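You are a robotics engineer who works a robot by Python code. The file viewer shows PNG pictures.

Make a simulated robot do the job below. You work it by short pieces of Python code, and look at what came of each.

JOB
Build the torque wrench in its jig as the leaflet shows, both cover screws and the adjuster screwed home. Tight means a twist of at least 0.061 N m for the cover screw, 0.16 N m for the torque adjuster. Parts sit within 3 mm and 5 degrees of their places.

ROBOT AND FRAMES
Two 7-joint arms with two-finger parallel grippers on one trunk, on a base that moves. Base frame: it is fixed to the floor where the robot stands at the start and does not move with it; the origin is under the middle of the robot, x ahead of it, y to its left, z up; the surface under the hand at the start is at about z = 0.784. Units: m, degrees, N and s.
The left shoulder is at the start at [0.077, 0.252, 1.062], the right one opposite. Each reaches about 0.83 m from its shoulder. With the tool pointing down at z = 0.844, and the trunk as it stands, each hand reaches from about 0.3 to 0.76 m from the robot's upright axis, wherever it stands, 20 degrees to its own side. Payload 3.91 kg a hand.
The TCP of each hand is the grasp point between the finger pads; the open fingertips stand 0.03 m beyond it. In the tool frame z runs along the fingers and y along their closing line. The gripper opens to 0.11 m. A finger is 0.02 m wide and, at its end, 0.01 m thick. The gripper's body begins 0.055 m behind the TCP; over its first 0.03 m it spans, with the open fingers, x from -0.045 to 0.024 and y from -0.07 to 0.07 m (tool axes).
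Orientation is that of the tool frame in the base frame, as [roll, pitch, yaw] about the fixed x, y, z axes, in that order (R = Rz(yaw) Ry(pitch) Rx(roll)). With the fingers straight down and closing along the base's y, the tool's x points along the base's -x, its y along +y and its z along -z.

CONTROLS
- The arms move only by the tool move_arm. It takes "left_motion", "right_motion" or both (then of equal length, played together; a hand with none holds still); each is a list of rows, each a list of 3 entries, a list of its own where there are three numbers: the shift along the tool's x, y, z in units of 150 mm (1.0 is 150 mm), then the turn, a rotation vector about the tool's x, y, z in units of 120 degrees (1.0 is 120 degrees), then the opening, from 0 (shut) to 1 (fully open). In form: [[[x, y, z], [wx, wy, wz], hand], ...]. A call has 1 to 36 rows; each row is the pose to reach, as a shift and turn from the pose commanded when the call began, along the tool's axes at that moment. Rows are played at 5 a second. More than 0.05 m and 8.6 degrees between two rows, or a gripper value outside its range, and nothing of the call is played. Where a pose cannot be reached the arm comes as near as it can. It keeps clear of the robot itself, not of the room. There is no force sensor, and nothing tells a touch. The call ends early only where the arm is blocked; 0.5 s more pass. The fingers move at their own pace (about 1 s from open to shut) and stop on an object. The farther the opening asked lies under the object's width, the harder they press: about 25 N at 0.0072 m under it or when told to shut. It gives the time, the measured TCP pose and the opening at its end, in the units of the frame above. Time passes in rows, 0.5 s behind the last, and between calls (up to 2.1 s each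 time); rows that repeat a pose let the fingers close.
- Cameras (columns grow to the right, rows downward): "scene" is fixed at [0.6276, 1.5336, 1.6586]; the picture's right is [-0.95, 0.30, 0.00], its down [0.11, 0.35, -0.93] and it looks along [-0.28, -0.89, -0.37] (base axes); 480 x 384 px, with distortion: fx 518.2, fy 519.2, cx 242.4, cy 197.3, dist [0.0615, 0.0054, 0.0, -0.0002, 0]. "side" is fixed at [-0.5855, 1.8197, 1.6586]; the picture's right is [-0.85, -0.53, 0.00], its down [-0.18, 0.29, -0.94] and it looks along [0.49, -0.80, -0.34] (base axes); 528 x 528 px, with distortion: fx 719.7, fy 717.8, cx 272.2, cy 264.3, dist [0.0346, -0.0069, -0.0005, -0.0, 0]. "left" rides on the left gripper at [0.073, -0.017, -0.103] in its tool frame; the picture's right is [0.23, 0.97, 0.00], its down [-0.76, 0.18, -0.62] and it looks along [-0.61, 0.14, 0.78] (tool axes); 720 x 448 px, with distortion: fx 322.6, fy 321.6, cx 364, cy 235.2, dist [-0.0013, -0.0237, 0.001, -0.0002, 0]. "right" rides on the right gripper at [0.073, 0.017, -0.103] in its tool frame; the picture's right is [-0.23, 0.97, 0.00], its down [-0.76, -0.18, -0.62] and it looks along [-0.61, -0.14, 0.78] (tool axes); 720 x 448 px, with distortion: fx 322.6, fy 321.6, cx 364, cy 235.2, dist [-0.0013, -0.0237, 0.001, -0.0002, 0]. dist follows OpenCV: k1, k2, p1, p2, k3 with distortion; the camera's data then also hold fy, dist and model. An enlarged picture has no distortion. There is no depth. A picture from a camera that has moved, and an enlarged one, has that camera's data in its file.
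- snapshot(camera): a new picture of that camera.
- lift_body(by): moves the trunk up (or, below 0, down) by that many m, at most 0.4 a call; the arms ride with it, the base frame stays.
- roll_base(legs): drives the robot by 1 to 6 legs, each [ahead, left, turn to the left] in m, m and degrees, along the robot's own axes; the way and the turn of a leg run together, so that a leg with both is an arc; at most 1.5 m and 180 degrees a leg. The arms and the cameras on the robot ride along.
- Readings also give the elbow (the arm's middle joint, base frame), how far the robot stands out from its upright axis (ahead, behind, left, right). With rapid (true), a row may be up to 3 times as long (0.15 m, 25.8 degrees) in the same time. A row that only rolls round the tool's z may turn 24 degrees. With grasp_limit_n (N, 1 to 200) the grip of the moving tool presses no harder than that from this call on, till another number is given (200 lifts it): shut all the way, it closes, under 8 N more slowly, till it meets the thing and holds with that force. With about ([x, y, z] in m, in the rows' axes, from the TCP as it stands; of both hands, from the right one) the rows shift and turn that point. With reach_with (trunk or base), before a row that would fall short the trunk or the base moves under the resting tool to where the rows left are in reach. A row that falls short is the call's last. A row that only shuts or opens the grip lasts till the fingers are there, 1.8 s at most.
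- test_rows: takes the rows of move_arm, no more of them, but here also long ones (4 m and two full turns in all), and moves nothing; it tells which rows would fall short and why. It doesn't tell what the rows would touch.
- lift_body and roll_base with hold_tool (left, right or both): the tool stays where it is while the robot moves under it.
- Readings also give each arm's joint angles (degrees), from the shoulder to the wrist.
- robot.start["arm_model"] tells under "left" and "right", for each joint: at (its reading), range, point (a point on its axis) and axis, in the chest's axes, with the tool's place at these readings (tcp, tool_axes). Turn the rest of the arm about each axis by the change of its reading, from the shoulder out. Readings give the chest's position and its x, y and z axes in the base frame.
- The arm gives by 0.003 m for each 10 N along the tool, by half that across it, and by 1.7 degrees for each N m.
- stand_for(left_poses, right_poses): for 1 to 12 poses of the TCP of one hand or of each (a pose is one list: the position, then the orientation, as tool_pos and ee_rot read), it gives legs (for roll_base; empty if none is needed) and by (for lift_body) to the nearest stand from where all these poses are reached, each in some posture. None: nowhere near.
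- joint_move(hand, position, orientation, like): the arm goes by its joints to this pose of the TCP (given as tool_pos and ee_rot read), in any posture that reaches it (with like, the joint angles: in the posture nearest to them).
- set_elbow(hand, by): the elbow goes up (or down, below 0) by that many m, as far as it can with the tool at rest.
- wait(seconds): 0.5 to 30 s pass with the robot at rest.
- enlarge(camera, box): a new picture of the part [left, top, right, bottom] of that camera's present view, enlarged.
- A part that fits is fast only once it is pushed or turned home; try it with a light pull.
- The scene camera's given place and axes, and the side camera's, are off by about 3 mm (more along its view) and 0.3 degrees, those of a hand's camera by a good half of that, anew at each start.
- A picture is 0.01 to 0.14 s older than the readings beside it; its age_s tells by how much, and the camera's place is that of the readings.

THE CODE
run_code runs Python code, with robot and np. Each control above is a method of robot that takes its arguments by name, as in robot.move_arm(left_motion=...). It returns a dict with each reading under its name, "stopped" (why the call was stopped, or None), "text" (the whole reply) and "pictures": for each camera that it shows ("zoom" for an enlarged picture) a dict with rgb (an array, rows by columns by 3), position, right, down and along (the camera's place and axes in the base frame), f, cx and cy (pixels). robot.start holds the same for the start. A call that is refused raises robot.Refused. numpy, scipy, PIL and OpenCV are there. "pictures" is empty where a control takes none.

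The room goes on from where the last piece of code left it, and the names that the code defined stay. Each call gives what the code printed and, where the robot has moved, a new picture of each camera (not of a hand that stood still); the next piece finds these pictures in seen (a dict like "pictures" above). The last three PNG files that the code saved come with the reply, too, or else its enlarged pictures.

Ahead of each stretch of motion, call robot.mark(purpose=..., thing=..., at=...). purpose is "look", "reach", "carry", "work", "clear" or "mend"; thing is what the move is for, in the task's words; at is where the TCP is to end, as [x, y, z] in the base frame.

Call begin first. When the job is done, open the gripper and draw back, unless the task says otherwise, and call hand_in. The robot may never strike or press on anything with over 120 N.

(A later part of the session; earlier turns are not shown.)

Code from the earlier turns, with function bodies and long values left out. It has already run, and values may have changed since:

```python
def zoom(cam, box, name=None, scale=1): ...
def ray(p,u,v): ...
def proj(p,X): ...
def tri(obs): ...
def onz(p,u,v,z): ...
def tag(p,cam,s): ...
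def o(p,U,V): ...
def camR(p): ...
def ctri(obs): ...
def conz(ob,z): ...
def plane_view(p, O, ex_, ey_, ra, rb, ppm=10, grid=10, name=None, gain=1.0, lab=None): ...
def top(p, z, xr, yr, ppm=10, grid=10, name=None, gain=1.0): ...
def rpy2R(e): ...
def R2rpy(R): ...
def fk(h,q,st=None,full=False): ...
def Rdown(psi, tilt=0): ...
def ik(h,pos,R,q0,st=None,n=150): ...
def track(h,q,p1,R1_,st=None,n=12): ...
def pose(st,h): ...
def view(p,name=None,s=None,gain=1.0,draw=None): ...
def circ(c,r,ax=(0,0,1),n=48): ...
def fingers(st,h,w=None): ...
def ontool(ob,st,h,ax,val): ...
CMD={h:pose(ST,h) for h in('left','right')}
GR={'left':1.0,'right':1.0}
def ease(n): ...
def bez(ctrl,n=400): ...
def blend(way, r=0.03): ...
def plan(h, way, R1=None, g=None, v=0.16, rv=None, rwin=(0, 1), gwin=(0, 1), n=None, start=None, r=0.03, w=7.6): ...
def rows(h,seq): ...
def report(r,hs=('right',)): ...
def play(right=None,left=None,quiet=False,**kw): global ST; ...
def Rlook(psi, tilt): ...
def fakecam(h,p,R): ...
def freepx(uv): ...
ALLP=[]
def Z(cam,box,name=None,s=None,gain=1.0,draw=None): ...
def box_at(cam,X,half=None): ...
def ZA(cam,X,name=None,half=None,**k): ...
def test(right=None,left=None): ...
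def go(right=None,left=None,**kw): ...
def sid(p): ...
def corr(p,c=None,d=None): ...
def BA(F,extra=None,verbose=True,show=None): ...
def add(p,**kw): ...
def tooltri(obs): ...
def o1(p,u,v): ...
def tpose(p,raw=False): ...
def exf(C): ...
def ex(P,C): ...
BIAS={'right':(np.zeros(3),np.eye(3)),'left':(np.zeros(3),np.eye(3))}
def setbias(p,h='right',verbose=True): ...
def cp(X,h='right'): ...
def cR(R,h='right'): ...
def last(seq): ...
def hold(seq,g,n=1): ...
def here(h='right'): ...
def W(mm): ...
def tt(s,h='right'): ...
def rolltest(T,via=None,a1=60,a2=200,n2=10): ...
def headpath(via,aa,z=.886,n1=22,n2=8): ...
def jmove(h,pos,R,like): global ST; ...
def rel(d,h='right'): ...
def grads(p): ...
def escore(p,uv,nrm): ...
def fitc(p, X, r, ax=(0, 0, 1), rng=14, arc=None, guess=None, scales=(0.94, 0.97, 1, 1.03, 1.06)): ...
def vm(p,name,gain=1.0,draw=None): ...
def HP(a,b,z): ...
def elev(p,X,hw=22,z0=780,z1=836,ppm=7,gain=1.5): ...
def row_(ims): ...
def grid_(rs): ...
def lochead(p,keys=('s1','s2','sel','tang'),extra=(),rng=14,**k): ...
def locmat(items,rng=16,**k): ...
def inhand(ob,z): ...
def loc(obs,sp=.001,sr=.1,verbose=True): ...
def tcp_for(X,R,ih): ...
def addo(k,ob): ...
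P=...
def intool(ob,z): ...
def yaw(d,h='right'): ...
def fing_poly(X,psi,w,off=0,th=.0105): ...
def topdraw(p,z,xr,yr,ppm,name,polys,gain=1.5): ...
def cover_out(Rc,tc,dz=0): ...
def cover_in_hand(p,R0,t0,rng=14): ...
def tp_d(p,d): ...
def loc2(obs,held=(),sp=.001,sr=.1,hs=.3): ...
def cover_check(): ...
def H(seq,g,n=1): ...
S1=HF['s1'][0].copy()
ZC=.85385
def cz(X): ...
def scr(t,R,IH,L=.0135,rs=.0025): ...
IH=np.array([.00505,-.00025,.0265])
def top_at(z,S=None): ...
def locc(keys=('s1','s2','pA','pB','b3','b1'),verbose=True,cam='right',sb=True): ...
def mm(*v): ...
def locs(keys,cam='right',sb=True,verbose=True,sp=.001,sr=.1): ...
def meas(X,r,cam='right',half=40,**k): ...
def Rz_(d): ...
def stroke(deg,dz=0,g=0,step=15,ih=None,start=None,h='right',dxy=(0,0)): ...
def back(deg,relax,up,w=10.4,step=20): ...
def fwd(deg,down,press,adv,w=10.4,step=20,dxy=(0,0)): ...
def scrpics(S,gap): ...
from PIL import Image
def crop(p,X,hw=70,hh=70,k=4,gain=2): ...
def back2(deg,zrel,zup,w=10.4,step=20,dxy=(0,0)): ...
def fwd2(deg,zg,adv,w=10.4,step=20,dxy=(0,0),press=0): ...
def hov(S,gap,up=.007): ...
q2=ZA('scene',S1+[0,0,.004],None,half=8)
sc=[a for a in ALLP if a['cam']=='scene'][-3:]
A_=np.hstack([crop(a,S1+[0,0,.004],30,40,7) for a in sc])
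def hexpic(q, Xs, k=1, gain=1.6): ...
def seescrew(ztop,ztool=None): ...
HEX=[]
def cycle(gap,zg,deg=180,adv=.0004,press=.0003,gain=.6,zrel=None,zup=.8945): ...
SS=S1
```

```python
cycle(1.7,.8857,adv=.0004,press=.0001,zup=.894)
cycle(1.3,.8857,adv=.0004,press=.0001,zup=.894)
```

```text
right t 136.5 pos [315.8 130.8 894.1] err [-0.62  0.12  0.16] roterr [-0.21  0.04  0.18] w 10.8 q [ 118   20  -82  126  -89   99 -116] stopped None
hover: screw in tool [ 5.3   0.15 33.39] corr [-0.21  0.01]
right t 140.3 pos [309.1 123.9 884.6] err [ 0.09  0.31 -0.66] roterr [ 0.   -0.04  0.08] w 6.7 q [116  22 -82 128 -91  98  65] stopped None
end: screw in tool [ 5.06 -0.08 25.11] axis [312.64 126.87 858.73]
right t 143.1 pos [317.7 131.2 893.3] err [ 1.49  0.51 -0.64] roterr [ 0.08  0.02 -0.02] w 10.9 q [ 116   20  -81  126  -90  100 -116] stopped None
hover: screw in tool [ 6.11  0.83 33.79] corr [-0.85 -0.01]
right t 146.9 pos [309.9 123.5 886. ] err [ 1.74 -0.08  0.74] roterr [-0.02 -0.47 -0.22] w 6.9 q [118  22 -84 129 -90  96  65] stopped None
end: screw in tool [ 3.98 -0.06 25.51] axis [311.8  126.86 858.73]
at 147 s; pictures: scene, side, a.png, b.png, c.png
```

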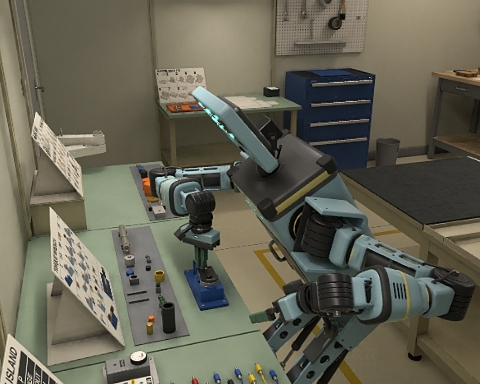

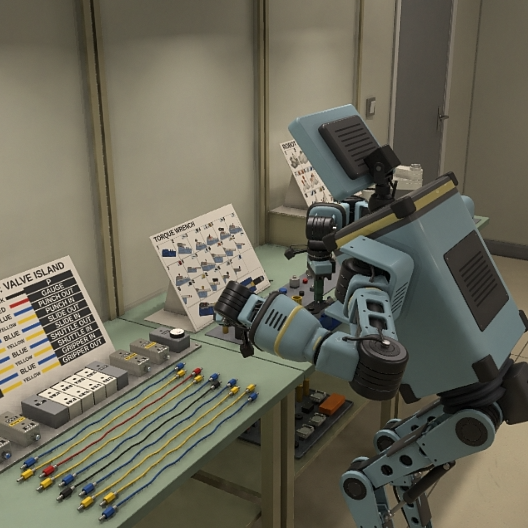

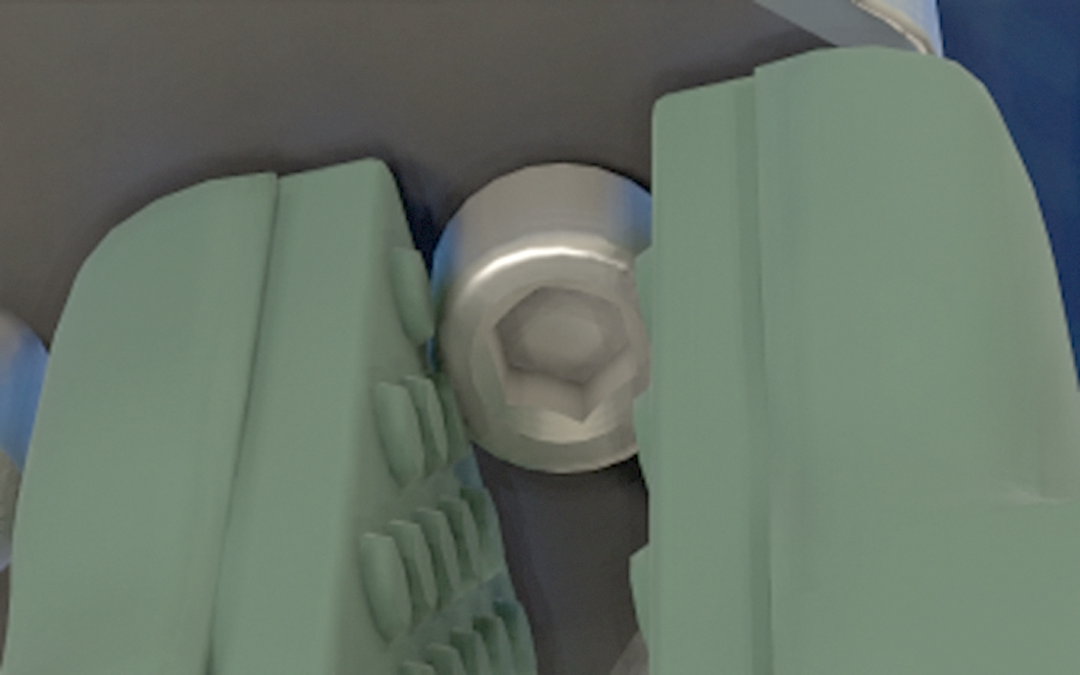

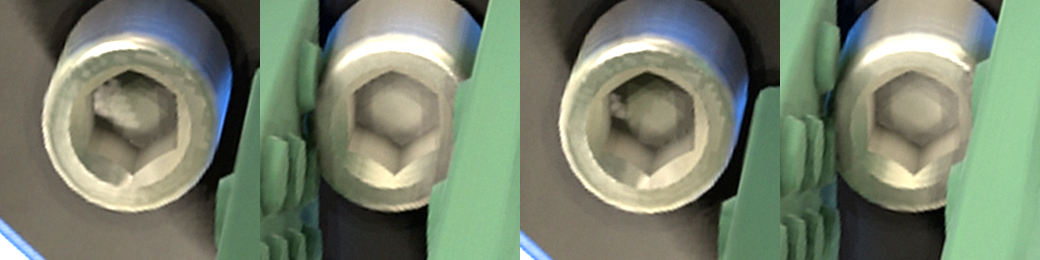

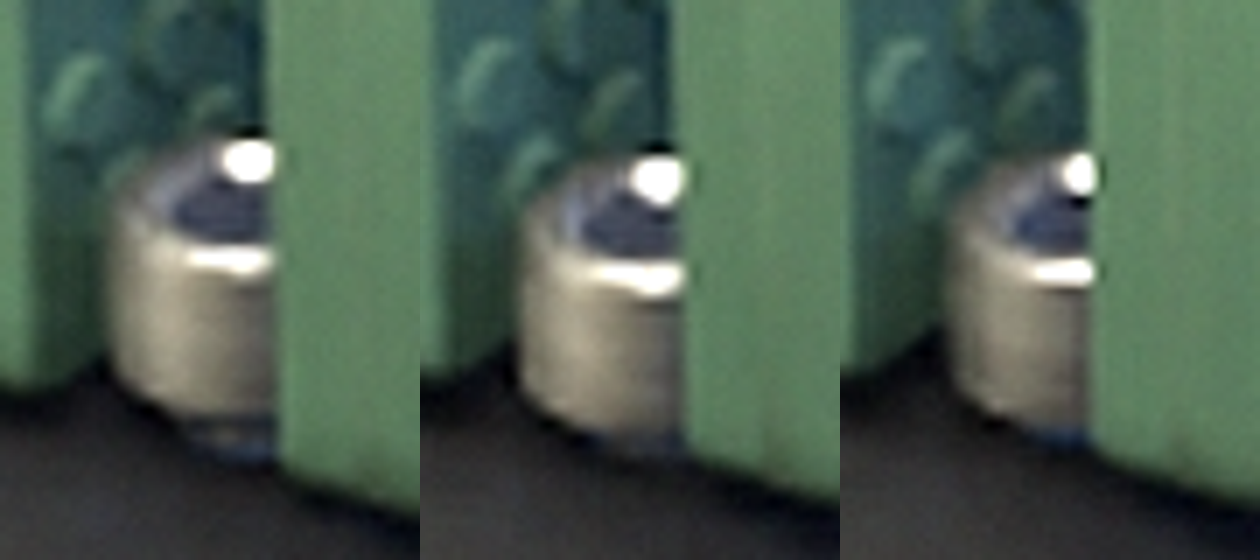

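```python
def psi_now(h='right'):
    R=CMD[h][1]; return np.degrees(np.arctan2(R[1,0],R[0,0]))
PS0=222; AX0=np.array([.3124,.1268])
def cycle(gap,zg,deg=170,adv=.0004,press=.0001,gain=.4,zrel=None,zup=.894,w=10.4):
    ztop=ZC+(gap+5)/1000
    bk=(PS0-psi_now())%360
    ax=(CMD['right'][0]+CMD['right'][1]@IH)[:2]
    r=play(back2(bk,CMD['right'][0][2] if zrel is None else zrel,zup,w=w,dxy=(AX0-ax)*.6))
    q,ih,im=seescrew(ztop); HEX.append(im)
    e=ih-np.array([IH[0],-.0001,0]); e[2]=0
    d=CMD['right'][1]@e
    print('hover: screw in tool',np.round(ih*1000,2),'corr',np.round(d[:2]*1000*gain,2))
    if np.linalg.norm(e)>.0022:
        view(q,'a.png',gain=1.8); print('too far, look'); return False
    r=play(fwd2(deg,zg,adv,dxy=d[:2]*gain,press=press,w=w))
    q,ih,im=seescrew(ztop-adv); HEX.append(im)
    print('end: screw in tool',np.round(ih*1000,2),'axis',np.round((CMD['right'][0]+CMD['right'][1]@IH)*1000,2))
    view(q,'a.png',gain=1.8)
    Image.fromarray(np.hstack(HEX[-4:])).save('b.png')
    q2=ZA('scene',S1+[0,0,.004],None,half=8)
    sc=[a for a in ALLP if a['cam']=='scene'][-3:]
    Image.fromarray(np.hstack([crop(a,SS+[0,0,.004],30,40,7) for a in sc])).save('c.png')
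    return True
cycle(1.1,.8856) and cycle(.7,.8856)
```

```text
right t 149.9 pos [316.1 129.9 894.8] err [ 0.39 -0.76  0.86] roterr [ 0.   -0.05  0.1 ] w 11.1 q [ 118   20  -82  126  -89   98 -116] stopped None
hover: screw in tool [ 4.6   0.51 33.99] corr [-0.03  0.3 ]
right t 153.7 pos [309.8 122.7 886. ] err [ 0.61 -0.56  0.83] roterr [ 0.07  0.07 -0.2 ] w 7.1 q [116  22 -82 128 -91  99  55] stopped None
end: screw in tool [ 5.1  -0.09 25.62] axis [312.13 127.13 858.63]
right t 156.5 pos [315.8 130.7 894.4] err [-0.05 -0.06  0.47] roterr [-0.   -0.19  0.1 ] w 10.8 q [ 117   20  -80  126  -90  100 -116] stopped None
hover: screw in tool [ 4.88  0.11 34.38] corr [-0.01  0.11]
right t 160.4 pos [309.8 123.3 886.7] err [0.46 0.13 1.53] roterr [ 0.09 -0.07 -0.  ] w 6.4 q [119  22 -84 128 -90  96  55] stopped None
end: screw in tool [ 5.75  0.1  26.02] axis [312.29 127.04 858.63]
at 160 s; pictures: scene, right, side, a.png, b.png, c.png
```

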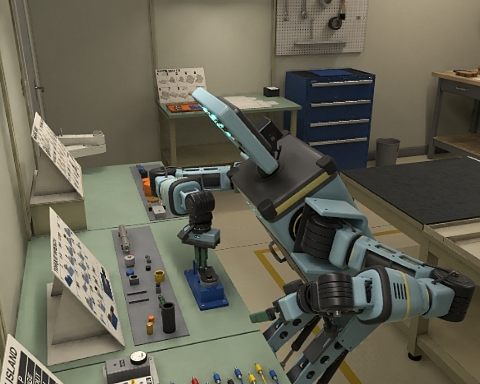

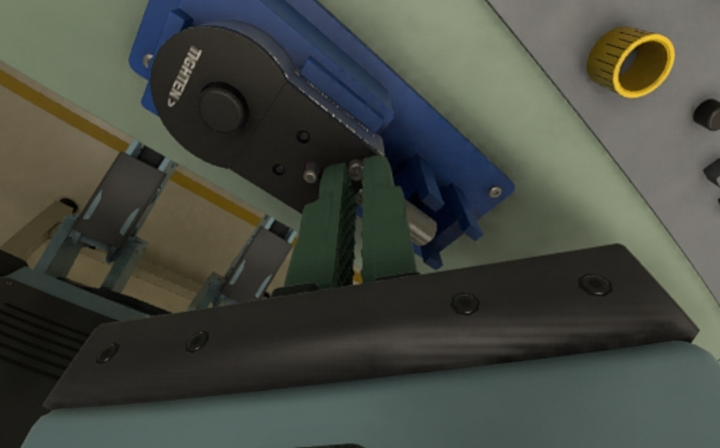

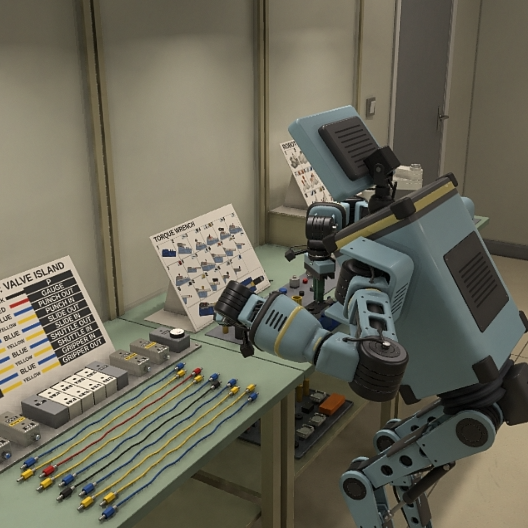

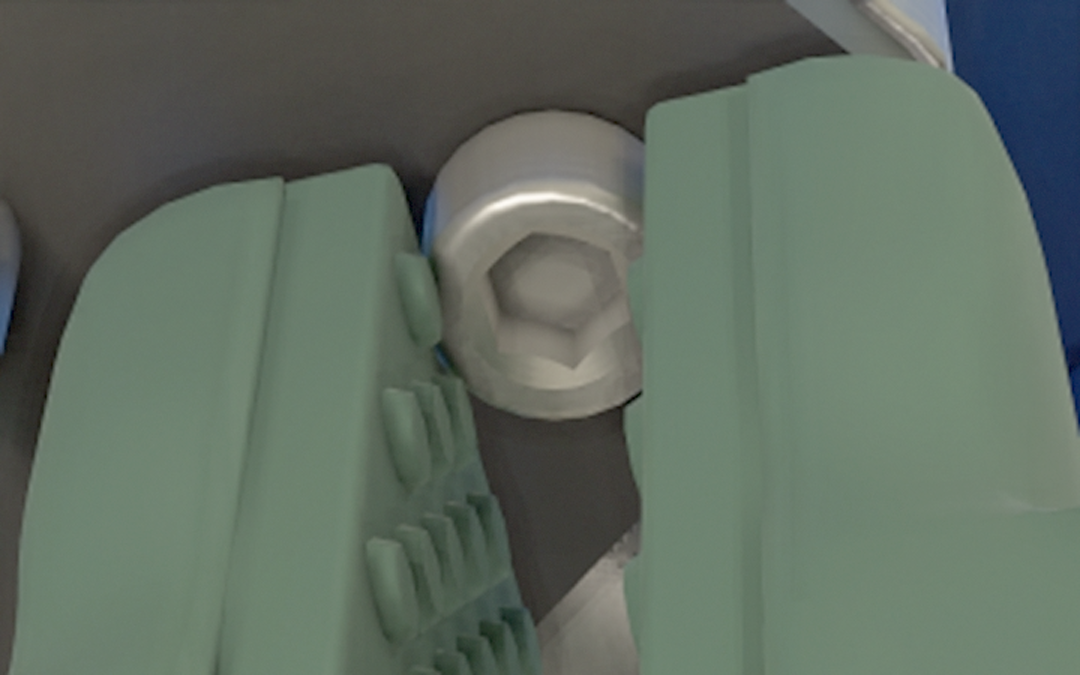

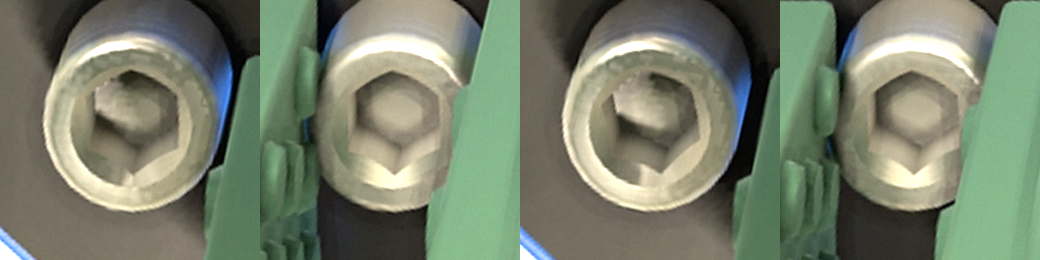

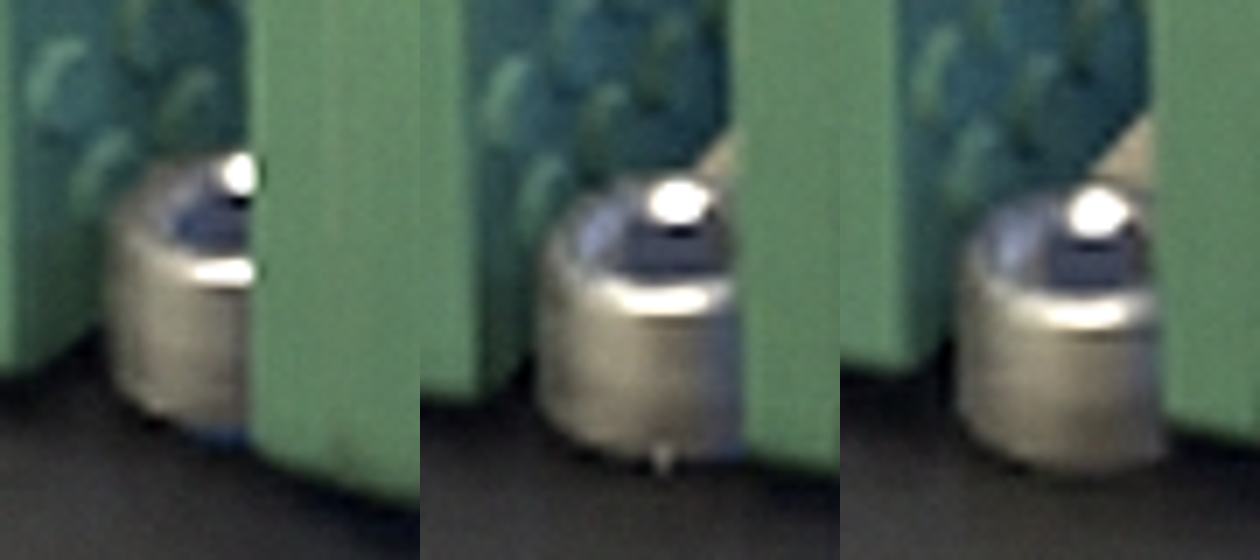

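```python
cycle(.4,.8849,adv=.0002,press=0,zup=.8935)
```

```text
right t 163.2 pos [316.9 130.7 895.2] err [ 0.99 -0.03  1.77] roterr [ 0.2  -0.27  0.2 ] w 10.4 q [ 118   20  -82  126  -89   98 -116] stopped None
hover: screw in tool [ 5.87  0.53 34.18] corr [-0.41 -0.03]
right t 167.1 pos [309.7 121.9 885.9] err [ 0.7  -1.09  1.13] roterr [ 0.2  -0.41 -0.3 ] w 7.1 q [117  22 -82 129 -91  98  55] stopped None
end: screw in tool [ 4.59  0.07 25.72] axis [311.94 126.86 858.23]
at 167 s; pictures: scene, side, a.png, b.png, c.png
```

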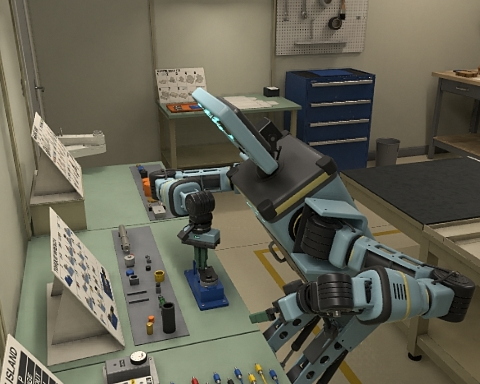

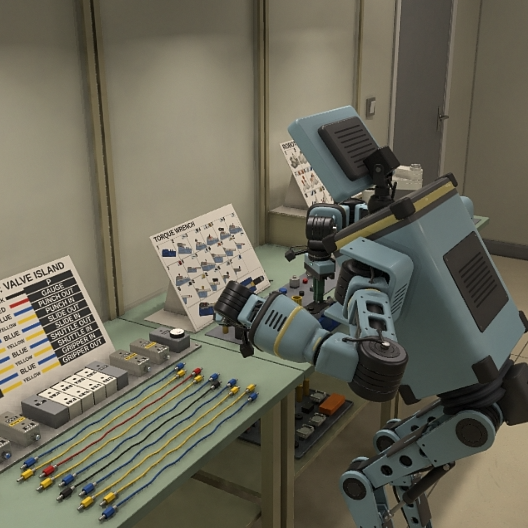

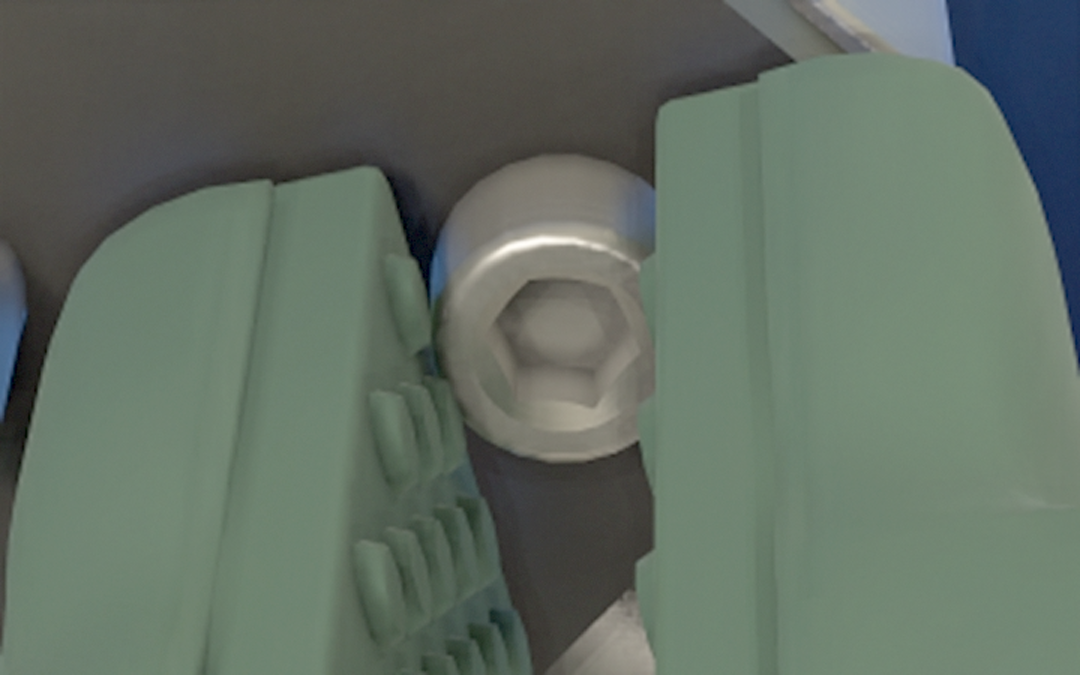

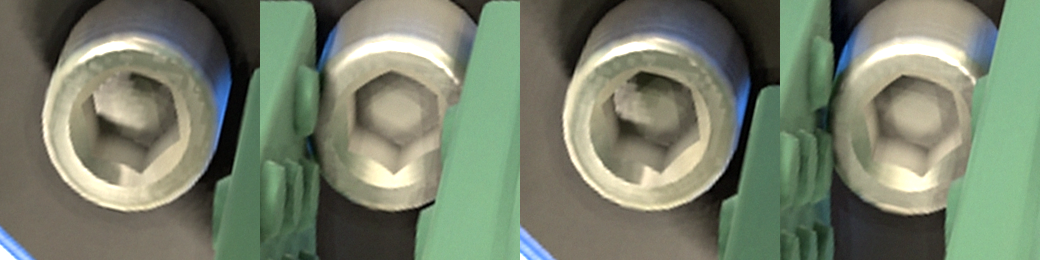

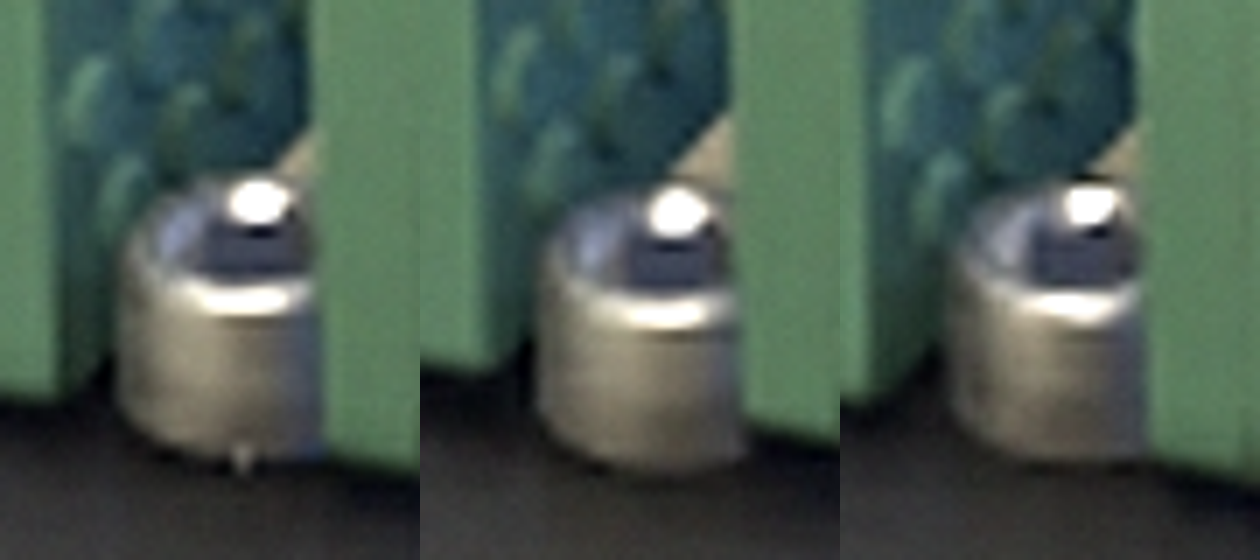

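```python
import cv2
def hexang(im,show=False):
    g=cv2.GaussianBlur(im.astype(np.float32).mean(2),(0,0),1.2)
    gx=cv2.Sobel(g,cv2.CV_32F,1,0); gy=cv2.Sobel(g,cv2.CV_32F,0,1)
    best=None
    from scipy.ndimage import map_coordinates as mc
    for cx in np.arange(126,135,1.):
      for cy in np.arange(122,133,1.):
        for ap in (44,46,48,50):
          A=np.radians(np.arange(0,60,1.))[:,None,None]+np.radians(np.arange(6)*60)[None,:,None]
          u=np.linspace(-.42,.42,9)[None,None,:]*ap
          nx,ny=np.cos(A),-np.sin(A)
          x=cx+ap*nx-u*ny; y=cy+ap*ny+u*nx
          v=mc(gx,[y,x],order=1)*nx+mc(gy,[y,x],order=1)*ny
          sc=np.sqrt(np.abs(v.mean(2))).sum(1)
          i=sc.argmax()
          if best is None or sc[i]>best[0]: best=(sc[i],i,cx,cy,ap)
    return best
out=[]
for i,im in enumerate(HEX):
    b=hexang(im); print(i,'hover' if i%2==0 else 'end',np.round(b,1))
    im2=im.copy()
    _,a,cx,cy,ap=b
    pts=np.array([[cx+ap/.866*np.cos(np.radians(a+30+60*k)),cy-ap/.866*np.sin(np.radians(a+30+60*k))] for k in range(6)])
    for pt in pts: cv2.circle(im2,(int(round(pt[0])),int(round(pt[1]))),2,(255,0,255),-1)
    out.append(im2[40:220,40:220])
Image.fromarray(np.vstack([np.hstack(out[0::2]),np.hstack(out[1::2])])).save('a.png')
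```

```text
0 hover [ 46.6  55.  132.  122.   48. ]
1 end [ 41.9   9.  133.  122.   48. ]
2 hover [ 44.2  54.  131.  122.   48. ]
3 end [ 41.9   8.  133.  122.   48. ]
4 hover [ 47.2  55.  130.  122.   48. ]
5 end [ 40.9  10.  133.  122.   48. ]
6 hover [ 59.1   1.  128.  122.   46. ]
7 end [ 41.3   9.  133.  122.   48. ]
8 hover [ 44.7  54.  131.  122.   48. ]
9 end [ 45.7   6.  134.  122.   46. ]
10 hover [ 41.2   4.  130.  122.   48. ]
11 end [ 46.3   7.  133.  122.   46. ]
12 hover [ 47.  12. 131. 122.  46.]
13 end [ 53.1  14.  133.  124.   46. ]
at 167 s; pictures: a.png
```

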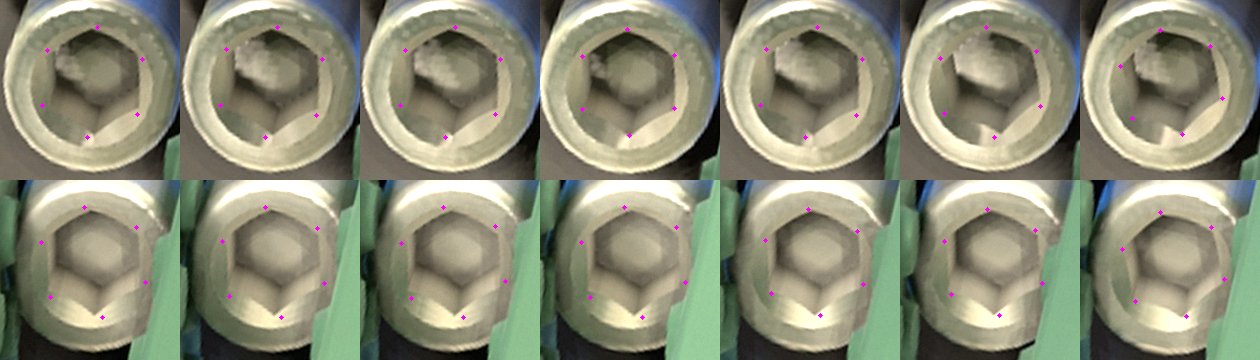

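```python
def windback(gap,zup=.8935,w=10.4):
    ztop=ZC+(gap+5)/1000
    bk=(PS0-psi_now())%360
    ax=(CMD['right'][0]+CMD['right'][1]@IH)[:2]
    r=play(back2(bk,CMD['right'][0][2],zup,w=w,dxy=(AX0-ax)*.6))
    q,ih,im=seescrew(ztop); HEX.append(im)
    print('hover: screw in tool',np.round(ih*1000,2))
    return q,ih
q,ih=windback(0)
def big(im): return cv2.resize(im[50:210,50:210],None,fx=2,fy=2,interpolation=cv2.INTER_CUBIC)
Image.fromarray(np.hstack([big(HEX[i]) for i in (8,10,12,14)])).save('a.png')
q1=ZA('left',S1+[0,0,.004],'b.png',half=10,gain=2.0)
q2=ZA('scene',S1+[0,0,.004],'c.png',half=8,gain=2.0)
```

```text
right t 170.0 pos [315.1 131.9 894.2] err [-0.67  1.25  0.77] roterr [-0.08 -0.25  0.3 ] w 10.1 q [ 117   20  -81  126  -90   99 -116] stopped None
hover: screw in tool [ 5.02  0.27 34.58]
at 170 s; pictures: scene, right, side, a.png, b.png, c.png
```

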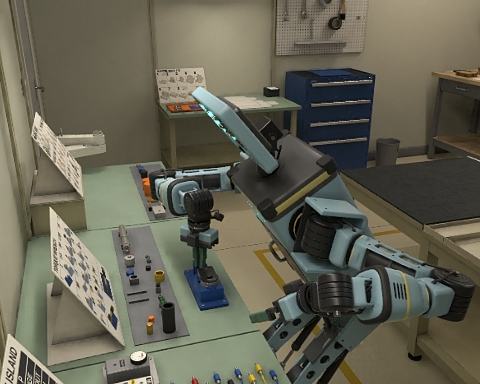

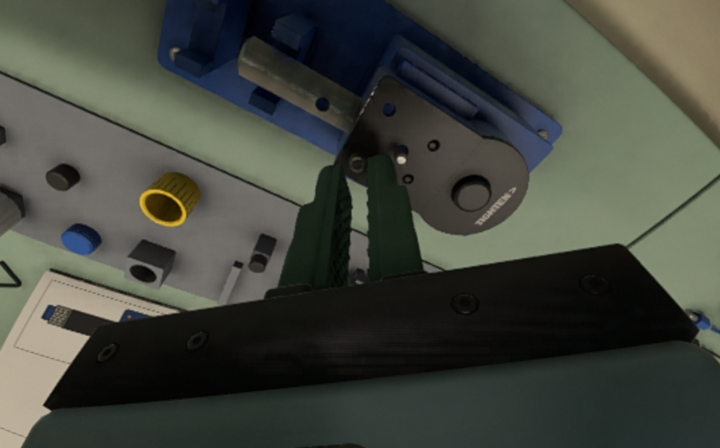

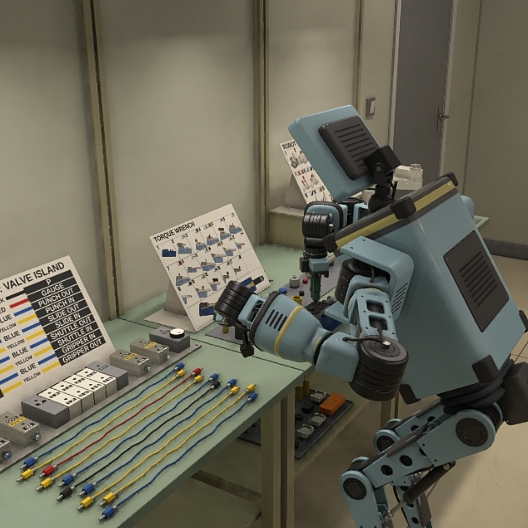

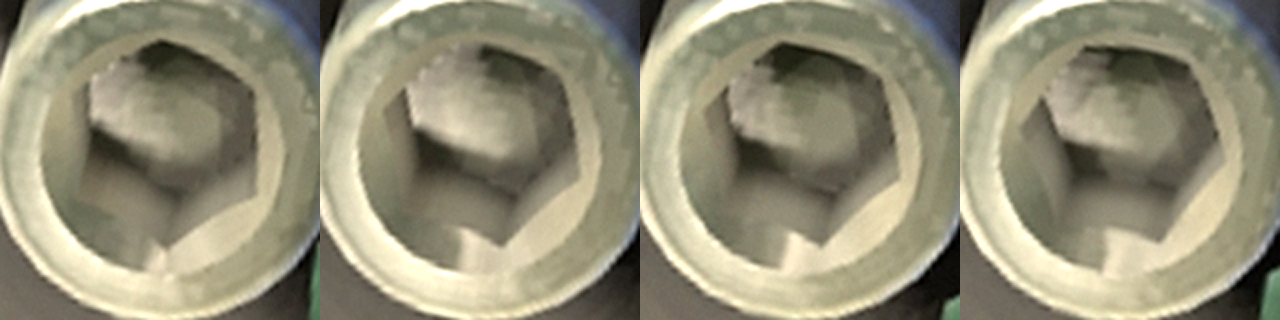

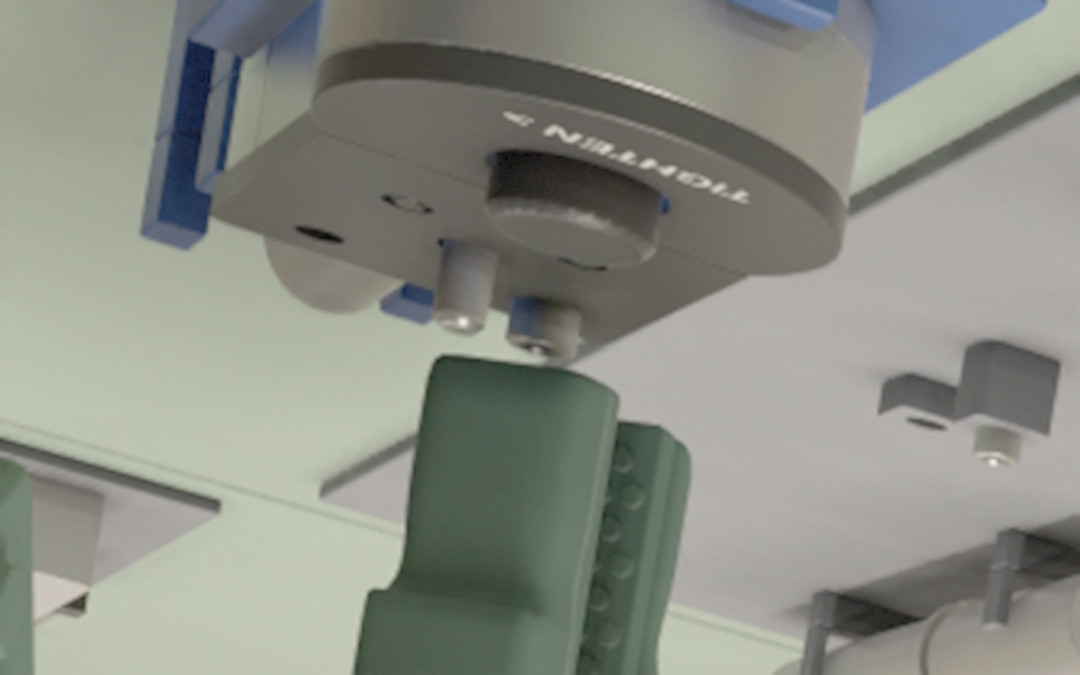

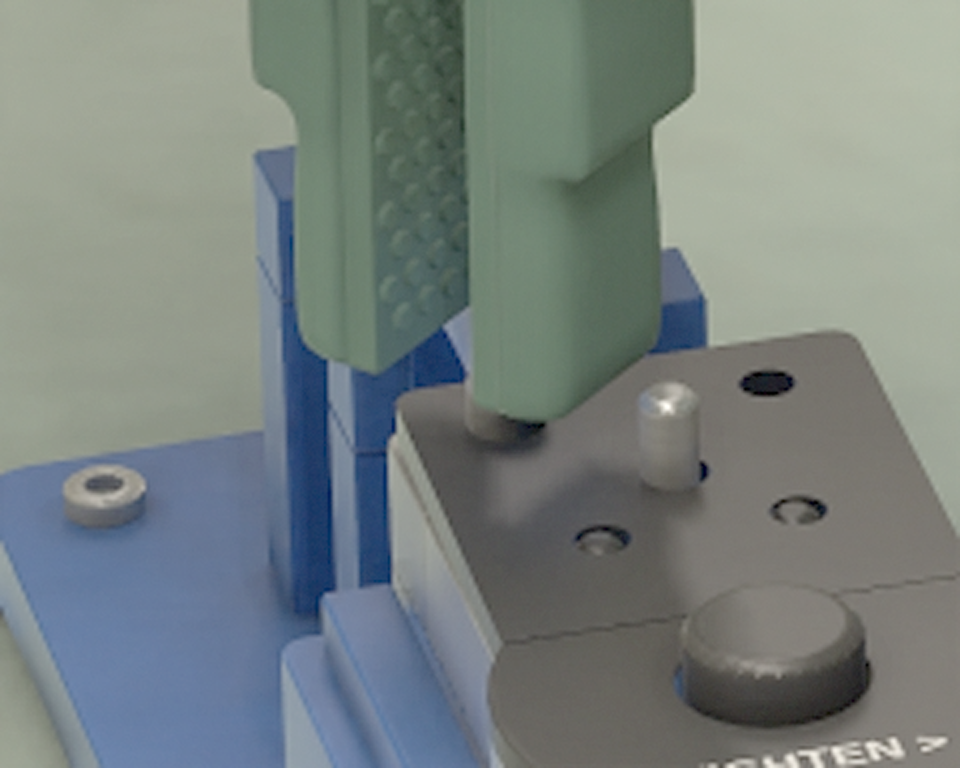

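```python
X=P['screw1'].copy(); Rg=Rdown(138); IH=np.array([.0045,0,.0262])
G=tcp_for(X,Rg,IH)
BIAS['right']=(mm(-1.0,0,0.2),BIAS['right'][1])
robot.mark(purpose='reach',thing='cover screw',at=[float(v) for v in G])
p0=CMD['right'][0]
s=plan('right',[p0+[0,0,.016],p0+[.04,-.05,.022],cp(G+[-.01,.02,.055]),cp(G+[0,0,.024]),cp(G+[0,0,.016])],cR(Rg),g=14/110,v=.17,rwin=(.1,.85))
s+=[(cp(G+[0,0,.0135]),cR(Rg),14/110),(cp(G+[0,0,.012]),cR(Rg),14/110)]
for a in s: print(np.round(a[0]*1000,1),round(np.degrees(np.arctan2(a[1][1,0],a[1][0,0]))),round(a[2]*110,1))
r=go(s)
p=ZA('right',X,'a.png',half=50,gain=1.5,draw=[circ(X,.0036)])
```

```text
[315.8 130.7 898.4] -138 10.5
[321.3 123.8 908.6] -138 10.6
[333.6 108.4 912.1] -142 10.9
[345.8  92.6 913.5] -149 11.1
[357.1  76.1 913.2] -157 11.4
[367.3  59.  910.9] -164 11.6
[376.7  41.6 907.5] -172 11.8
[386.   24.2 903.9] -179 12.1
[395.4   6.8 900.4] 173 12.3
[404.7 -10.6 896.8] 166 12.6
[414.  -28.  893.2] 158 12.8
[423.3 -45.4 889.7] 151 13.0
[432.5 -62.6 885.4] 143 13.3
[441.  -78.6 877. ] 138 13.5
[447.1 -90.6 862.3] 138 13.8
[450.3 -97.1 849.2] 138 13.9
[450.4 -97.2 844.2] 138 14.0
[450.4 -97.2 841.7] 138 14.0
[450.4 -97.2 840.2] 138 14.0
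right t 174.0 pos [449.9 -96.9 840.1] err [-0.49  0.31 -0.09] roterr [ 0.15  0.04 -0.13] w 13.2 q [114  55 -85 113 -95  90 -80] stopped None
at 174 s; pictures: scene, right, side, a.png
```

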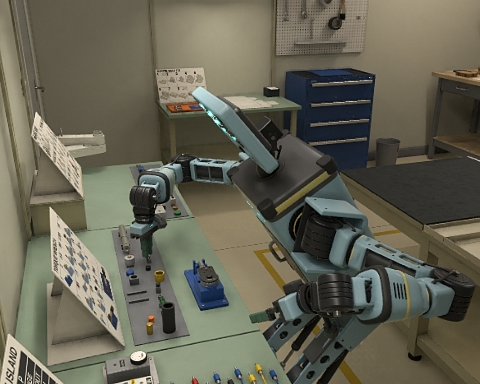

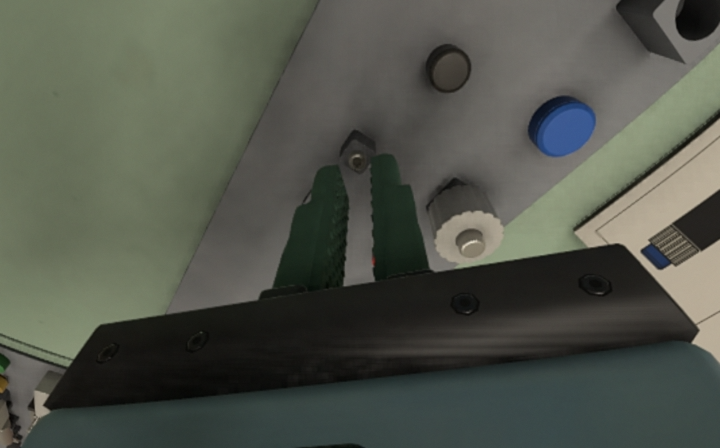

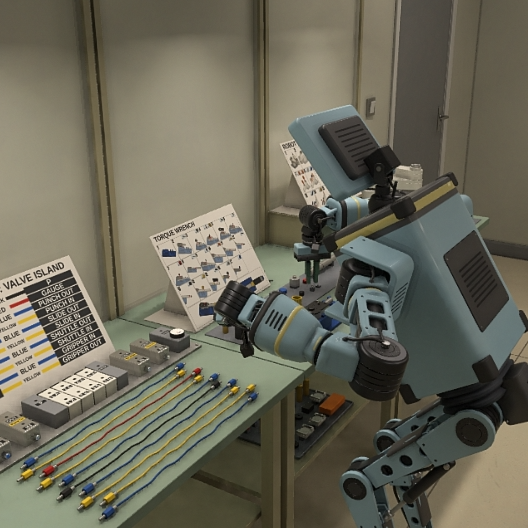

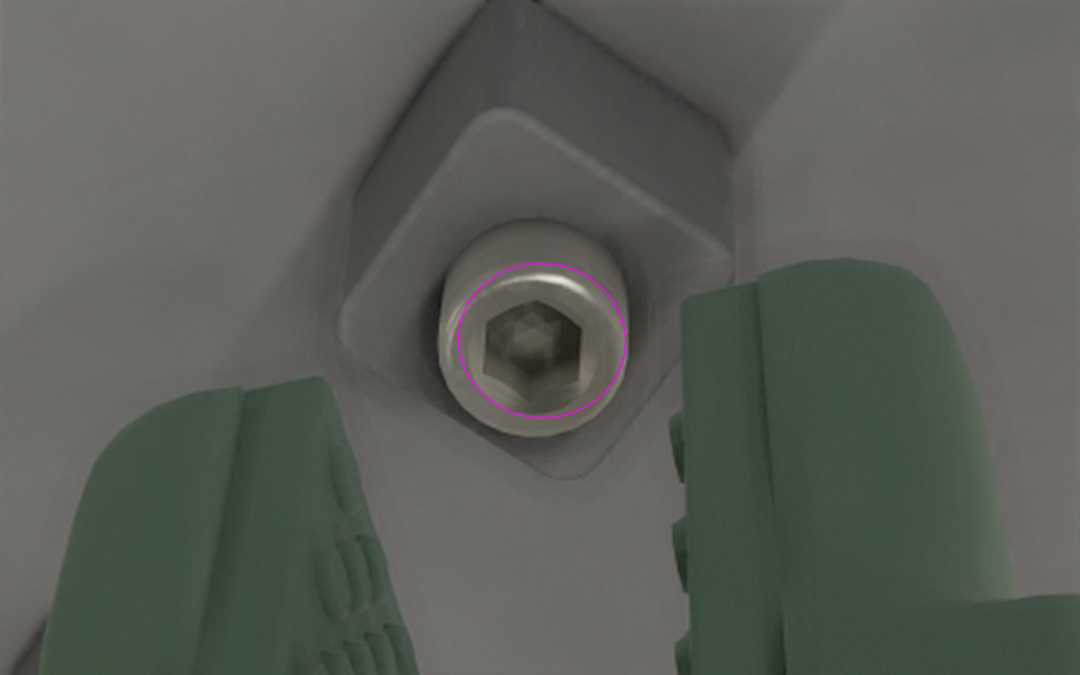

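```python
ob=o(p,532,356)
print(np.round(intool(ob,.038)*1000,2), np.round(inhand(ob,.8022)*1000,2),np.round(conz(ob,.8022)*1000,2))
print('puck',meas(P['puck'],.0074,half=40)*1000)
CAP=np.array([.507,-.025,.797])
pcap=ZA('right',CAP,'b.png',half=45,gain=1.3)
padj=ZA('right',P['adj']-[0,0,.012],'c.png',half=55,gain=1.3)
ppuck=ZA('right',P['puck'],'a.png',half=40,gain=1.5)
```

```text
[ 4.92 -0.14 38.  ] [ 4.41 -0.29 39.09] [446.09 -94.99 802.2 ]
puck [455.7981 -42.1829 797.35  ]
at 174 s; pictures: b.png, c.png, a.png
```

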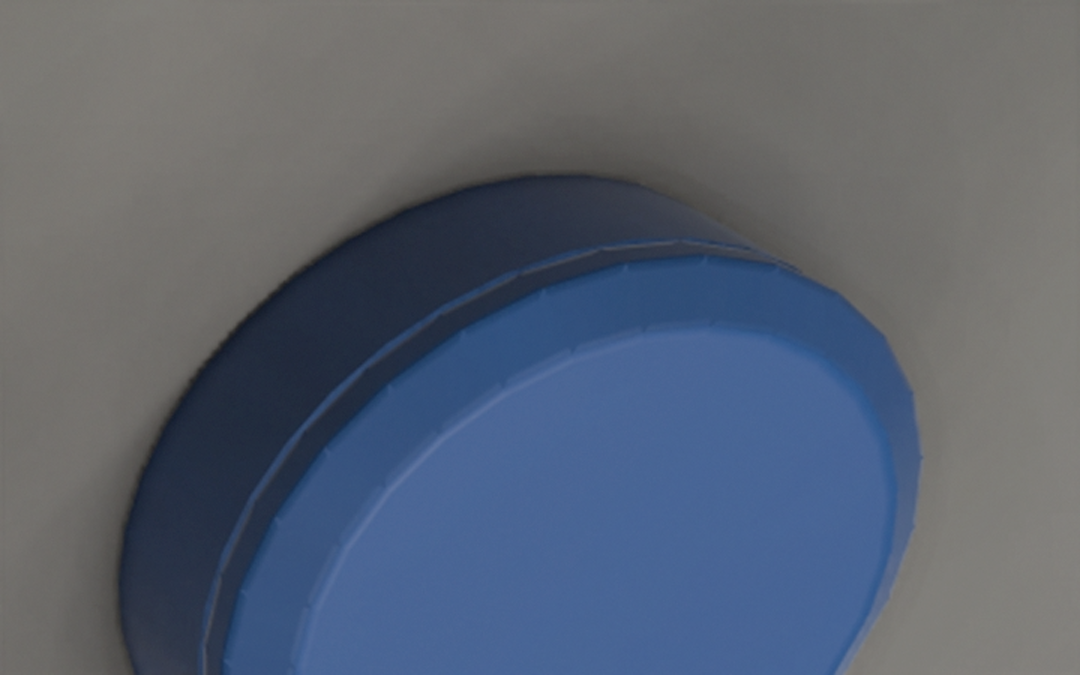

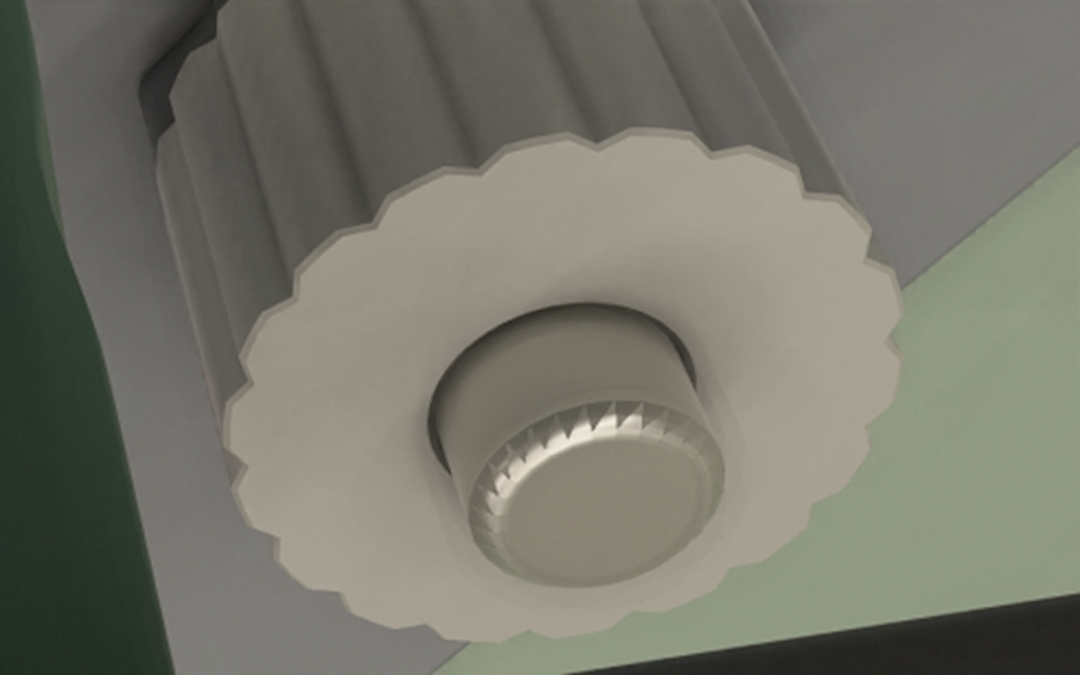

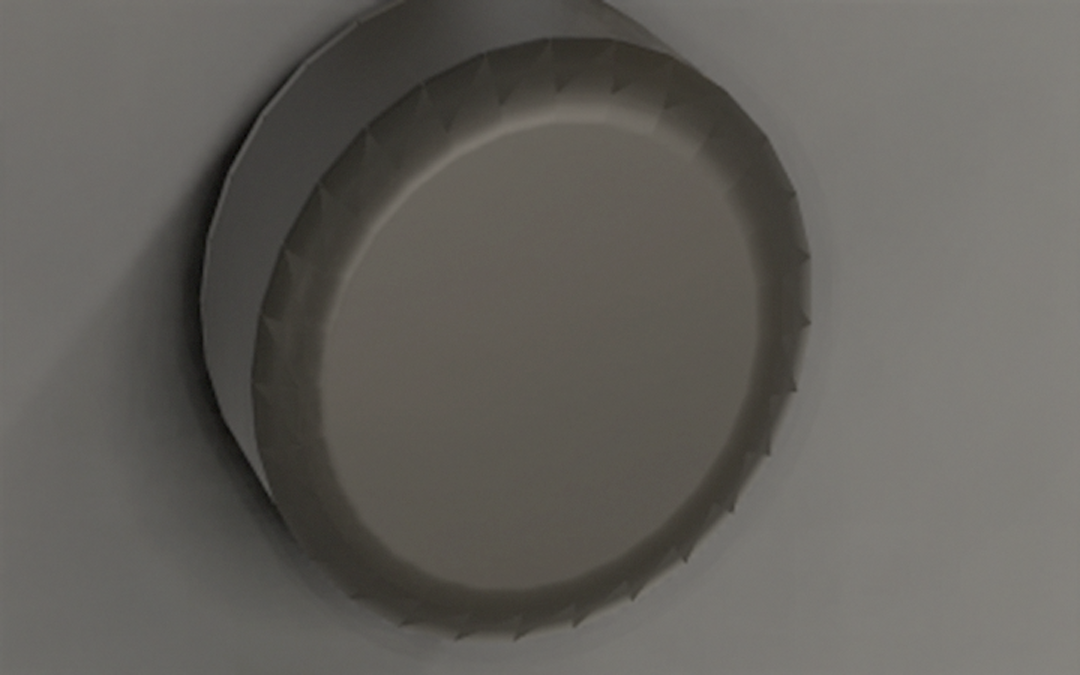

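```python
pcap=ZA('right',CAP+[.003,-.004,0],None,half=70)
p0,R0=CMD['right']; g=GR['right']
d=R0@mm(.1,-.15,0)
s=[(p0+d+[0,0,-.0121*f],R0,g) for f in (.3,.65,.9,1,1,1)]+[(p0+d+[0,0,-.0121],R0,0)]
r=play(s)
q,ih,im=seescrew(.8022,.0262); print(ih*1000)
view(q,'a.png',gain=1.5)
```

```text
right t 175.7 pos [449.6 -98.4 829.3] err [-0.61 -1.14  1.21] roterr [ 0.14  0.19 -0.03] w 7.2 q [113  56 -86 113 -97  89 -81] stopped None
[ 5.2091  0.1157 26.2   ]
at 176 s; pictures: scene, right, side, a.png
```

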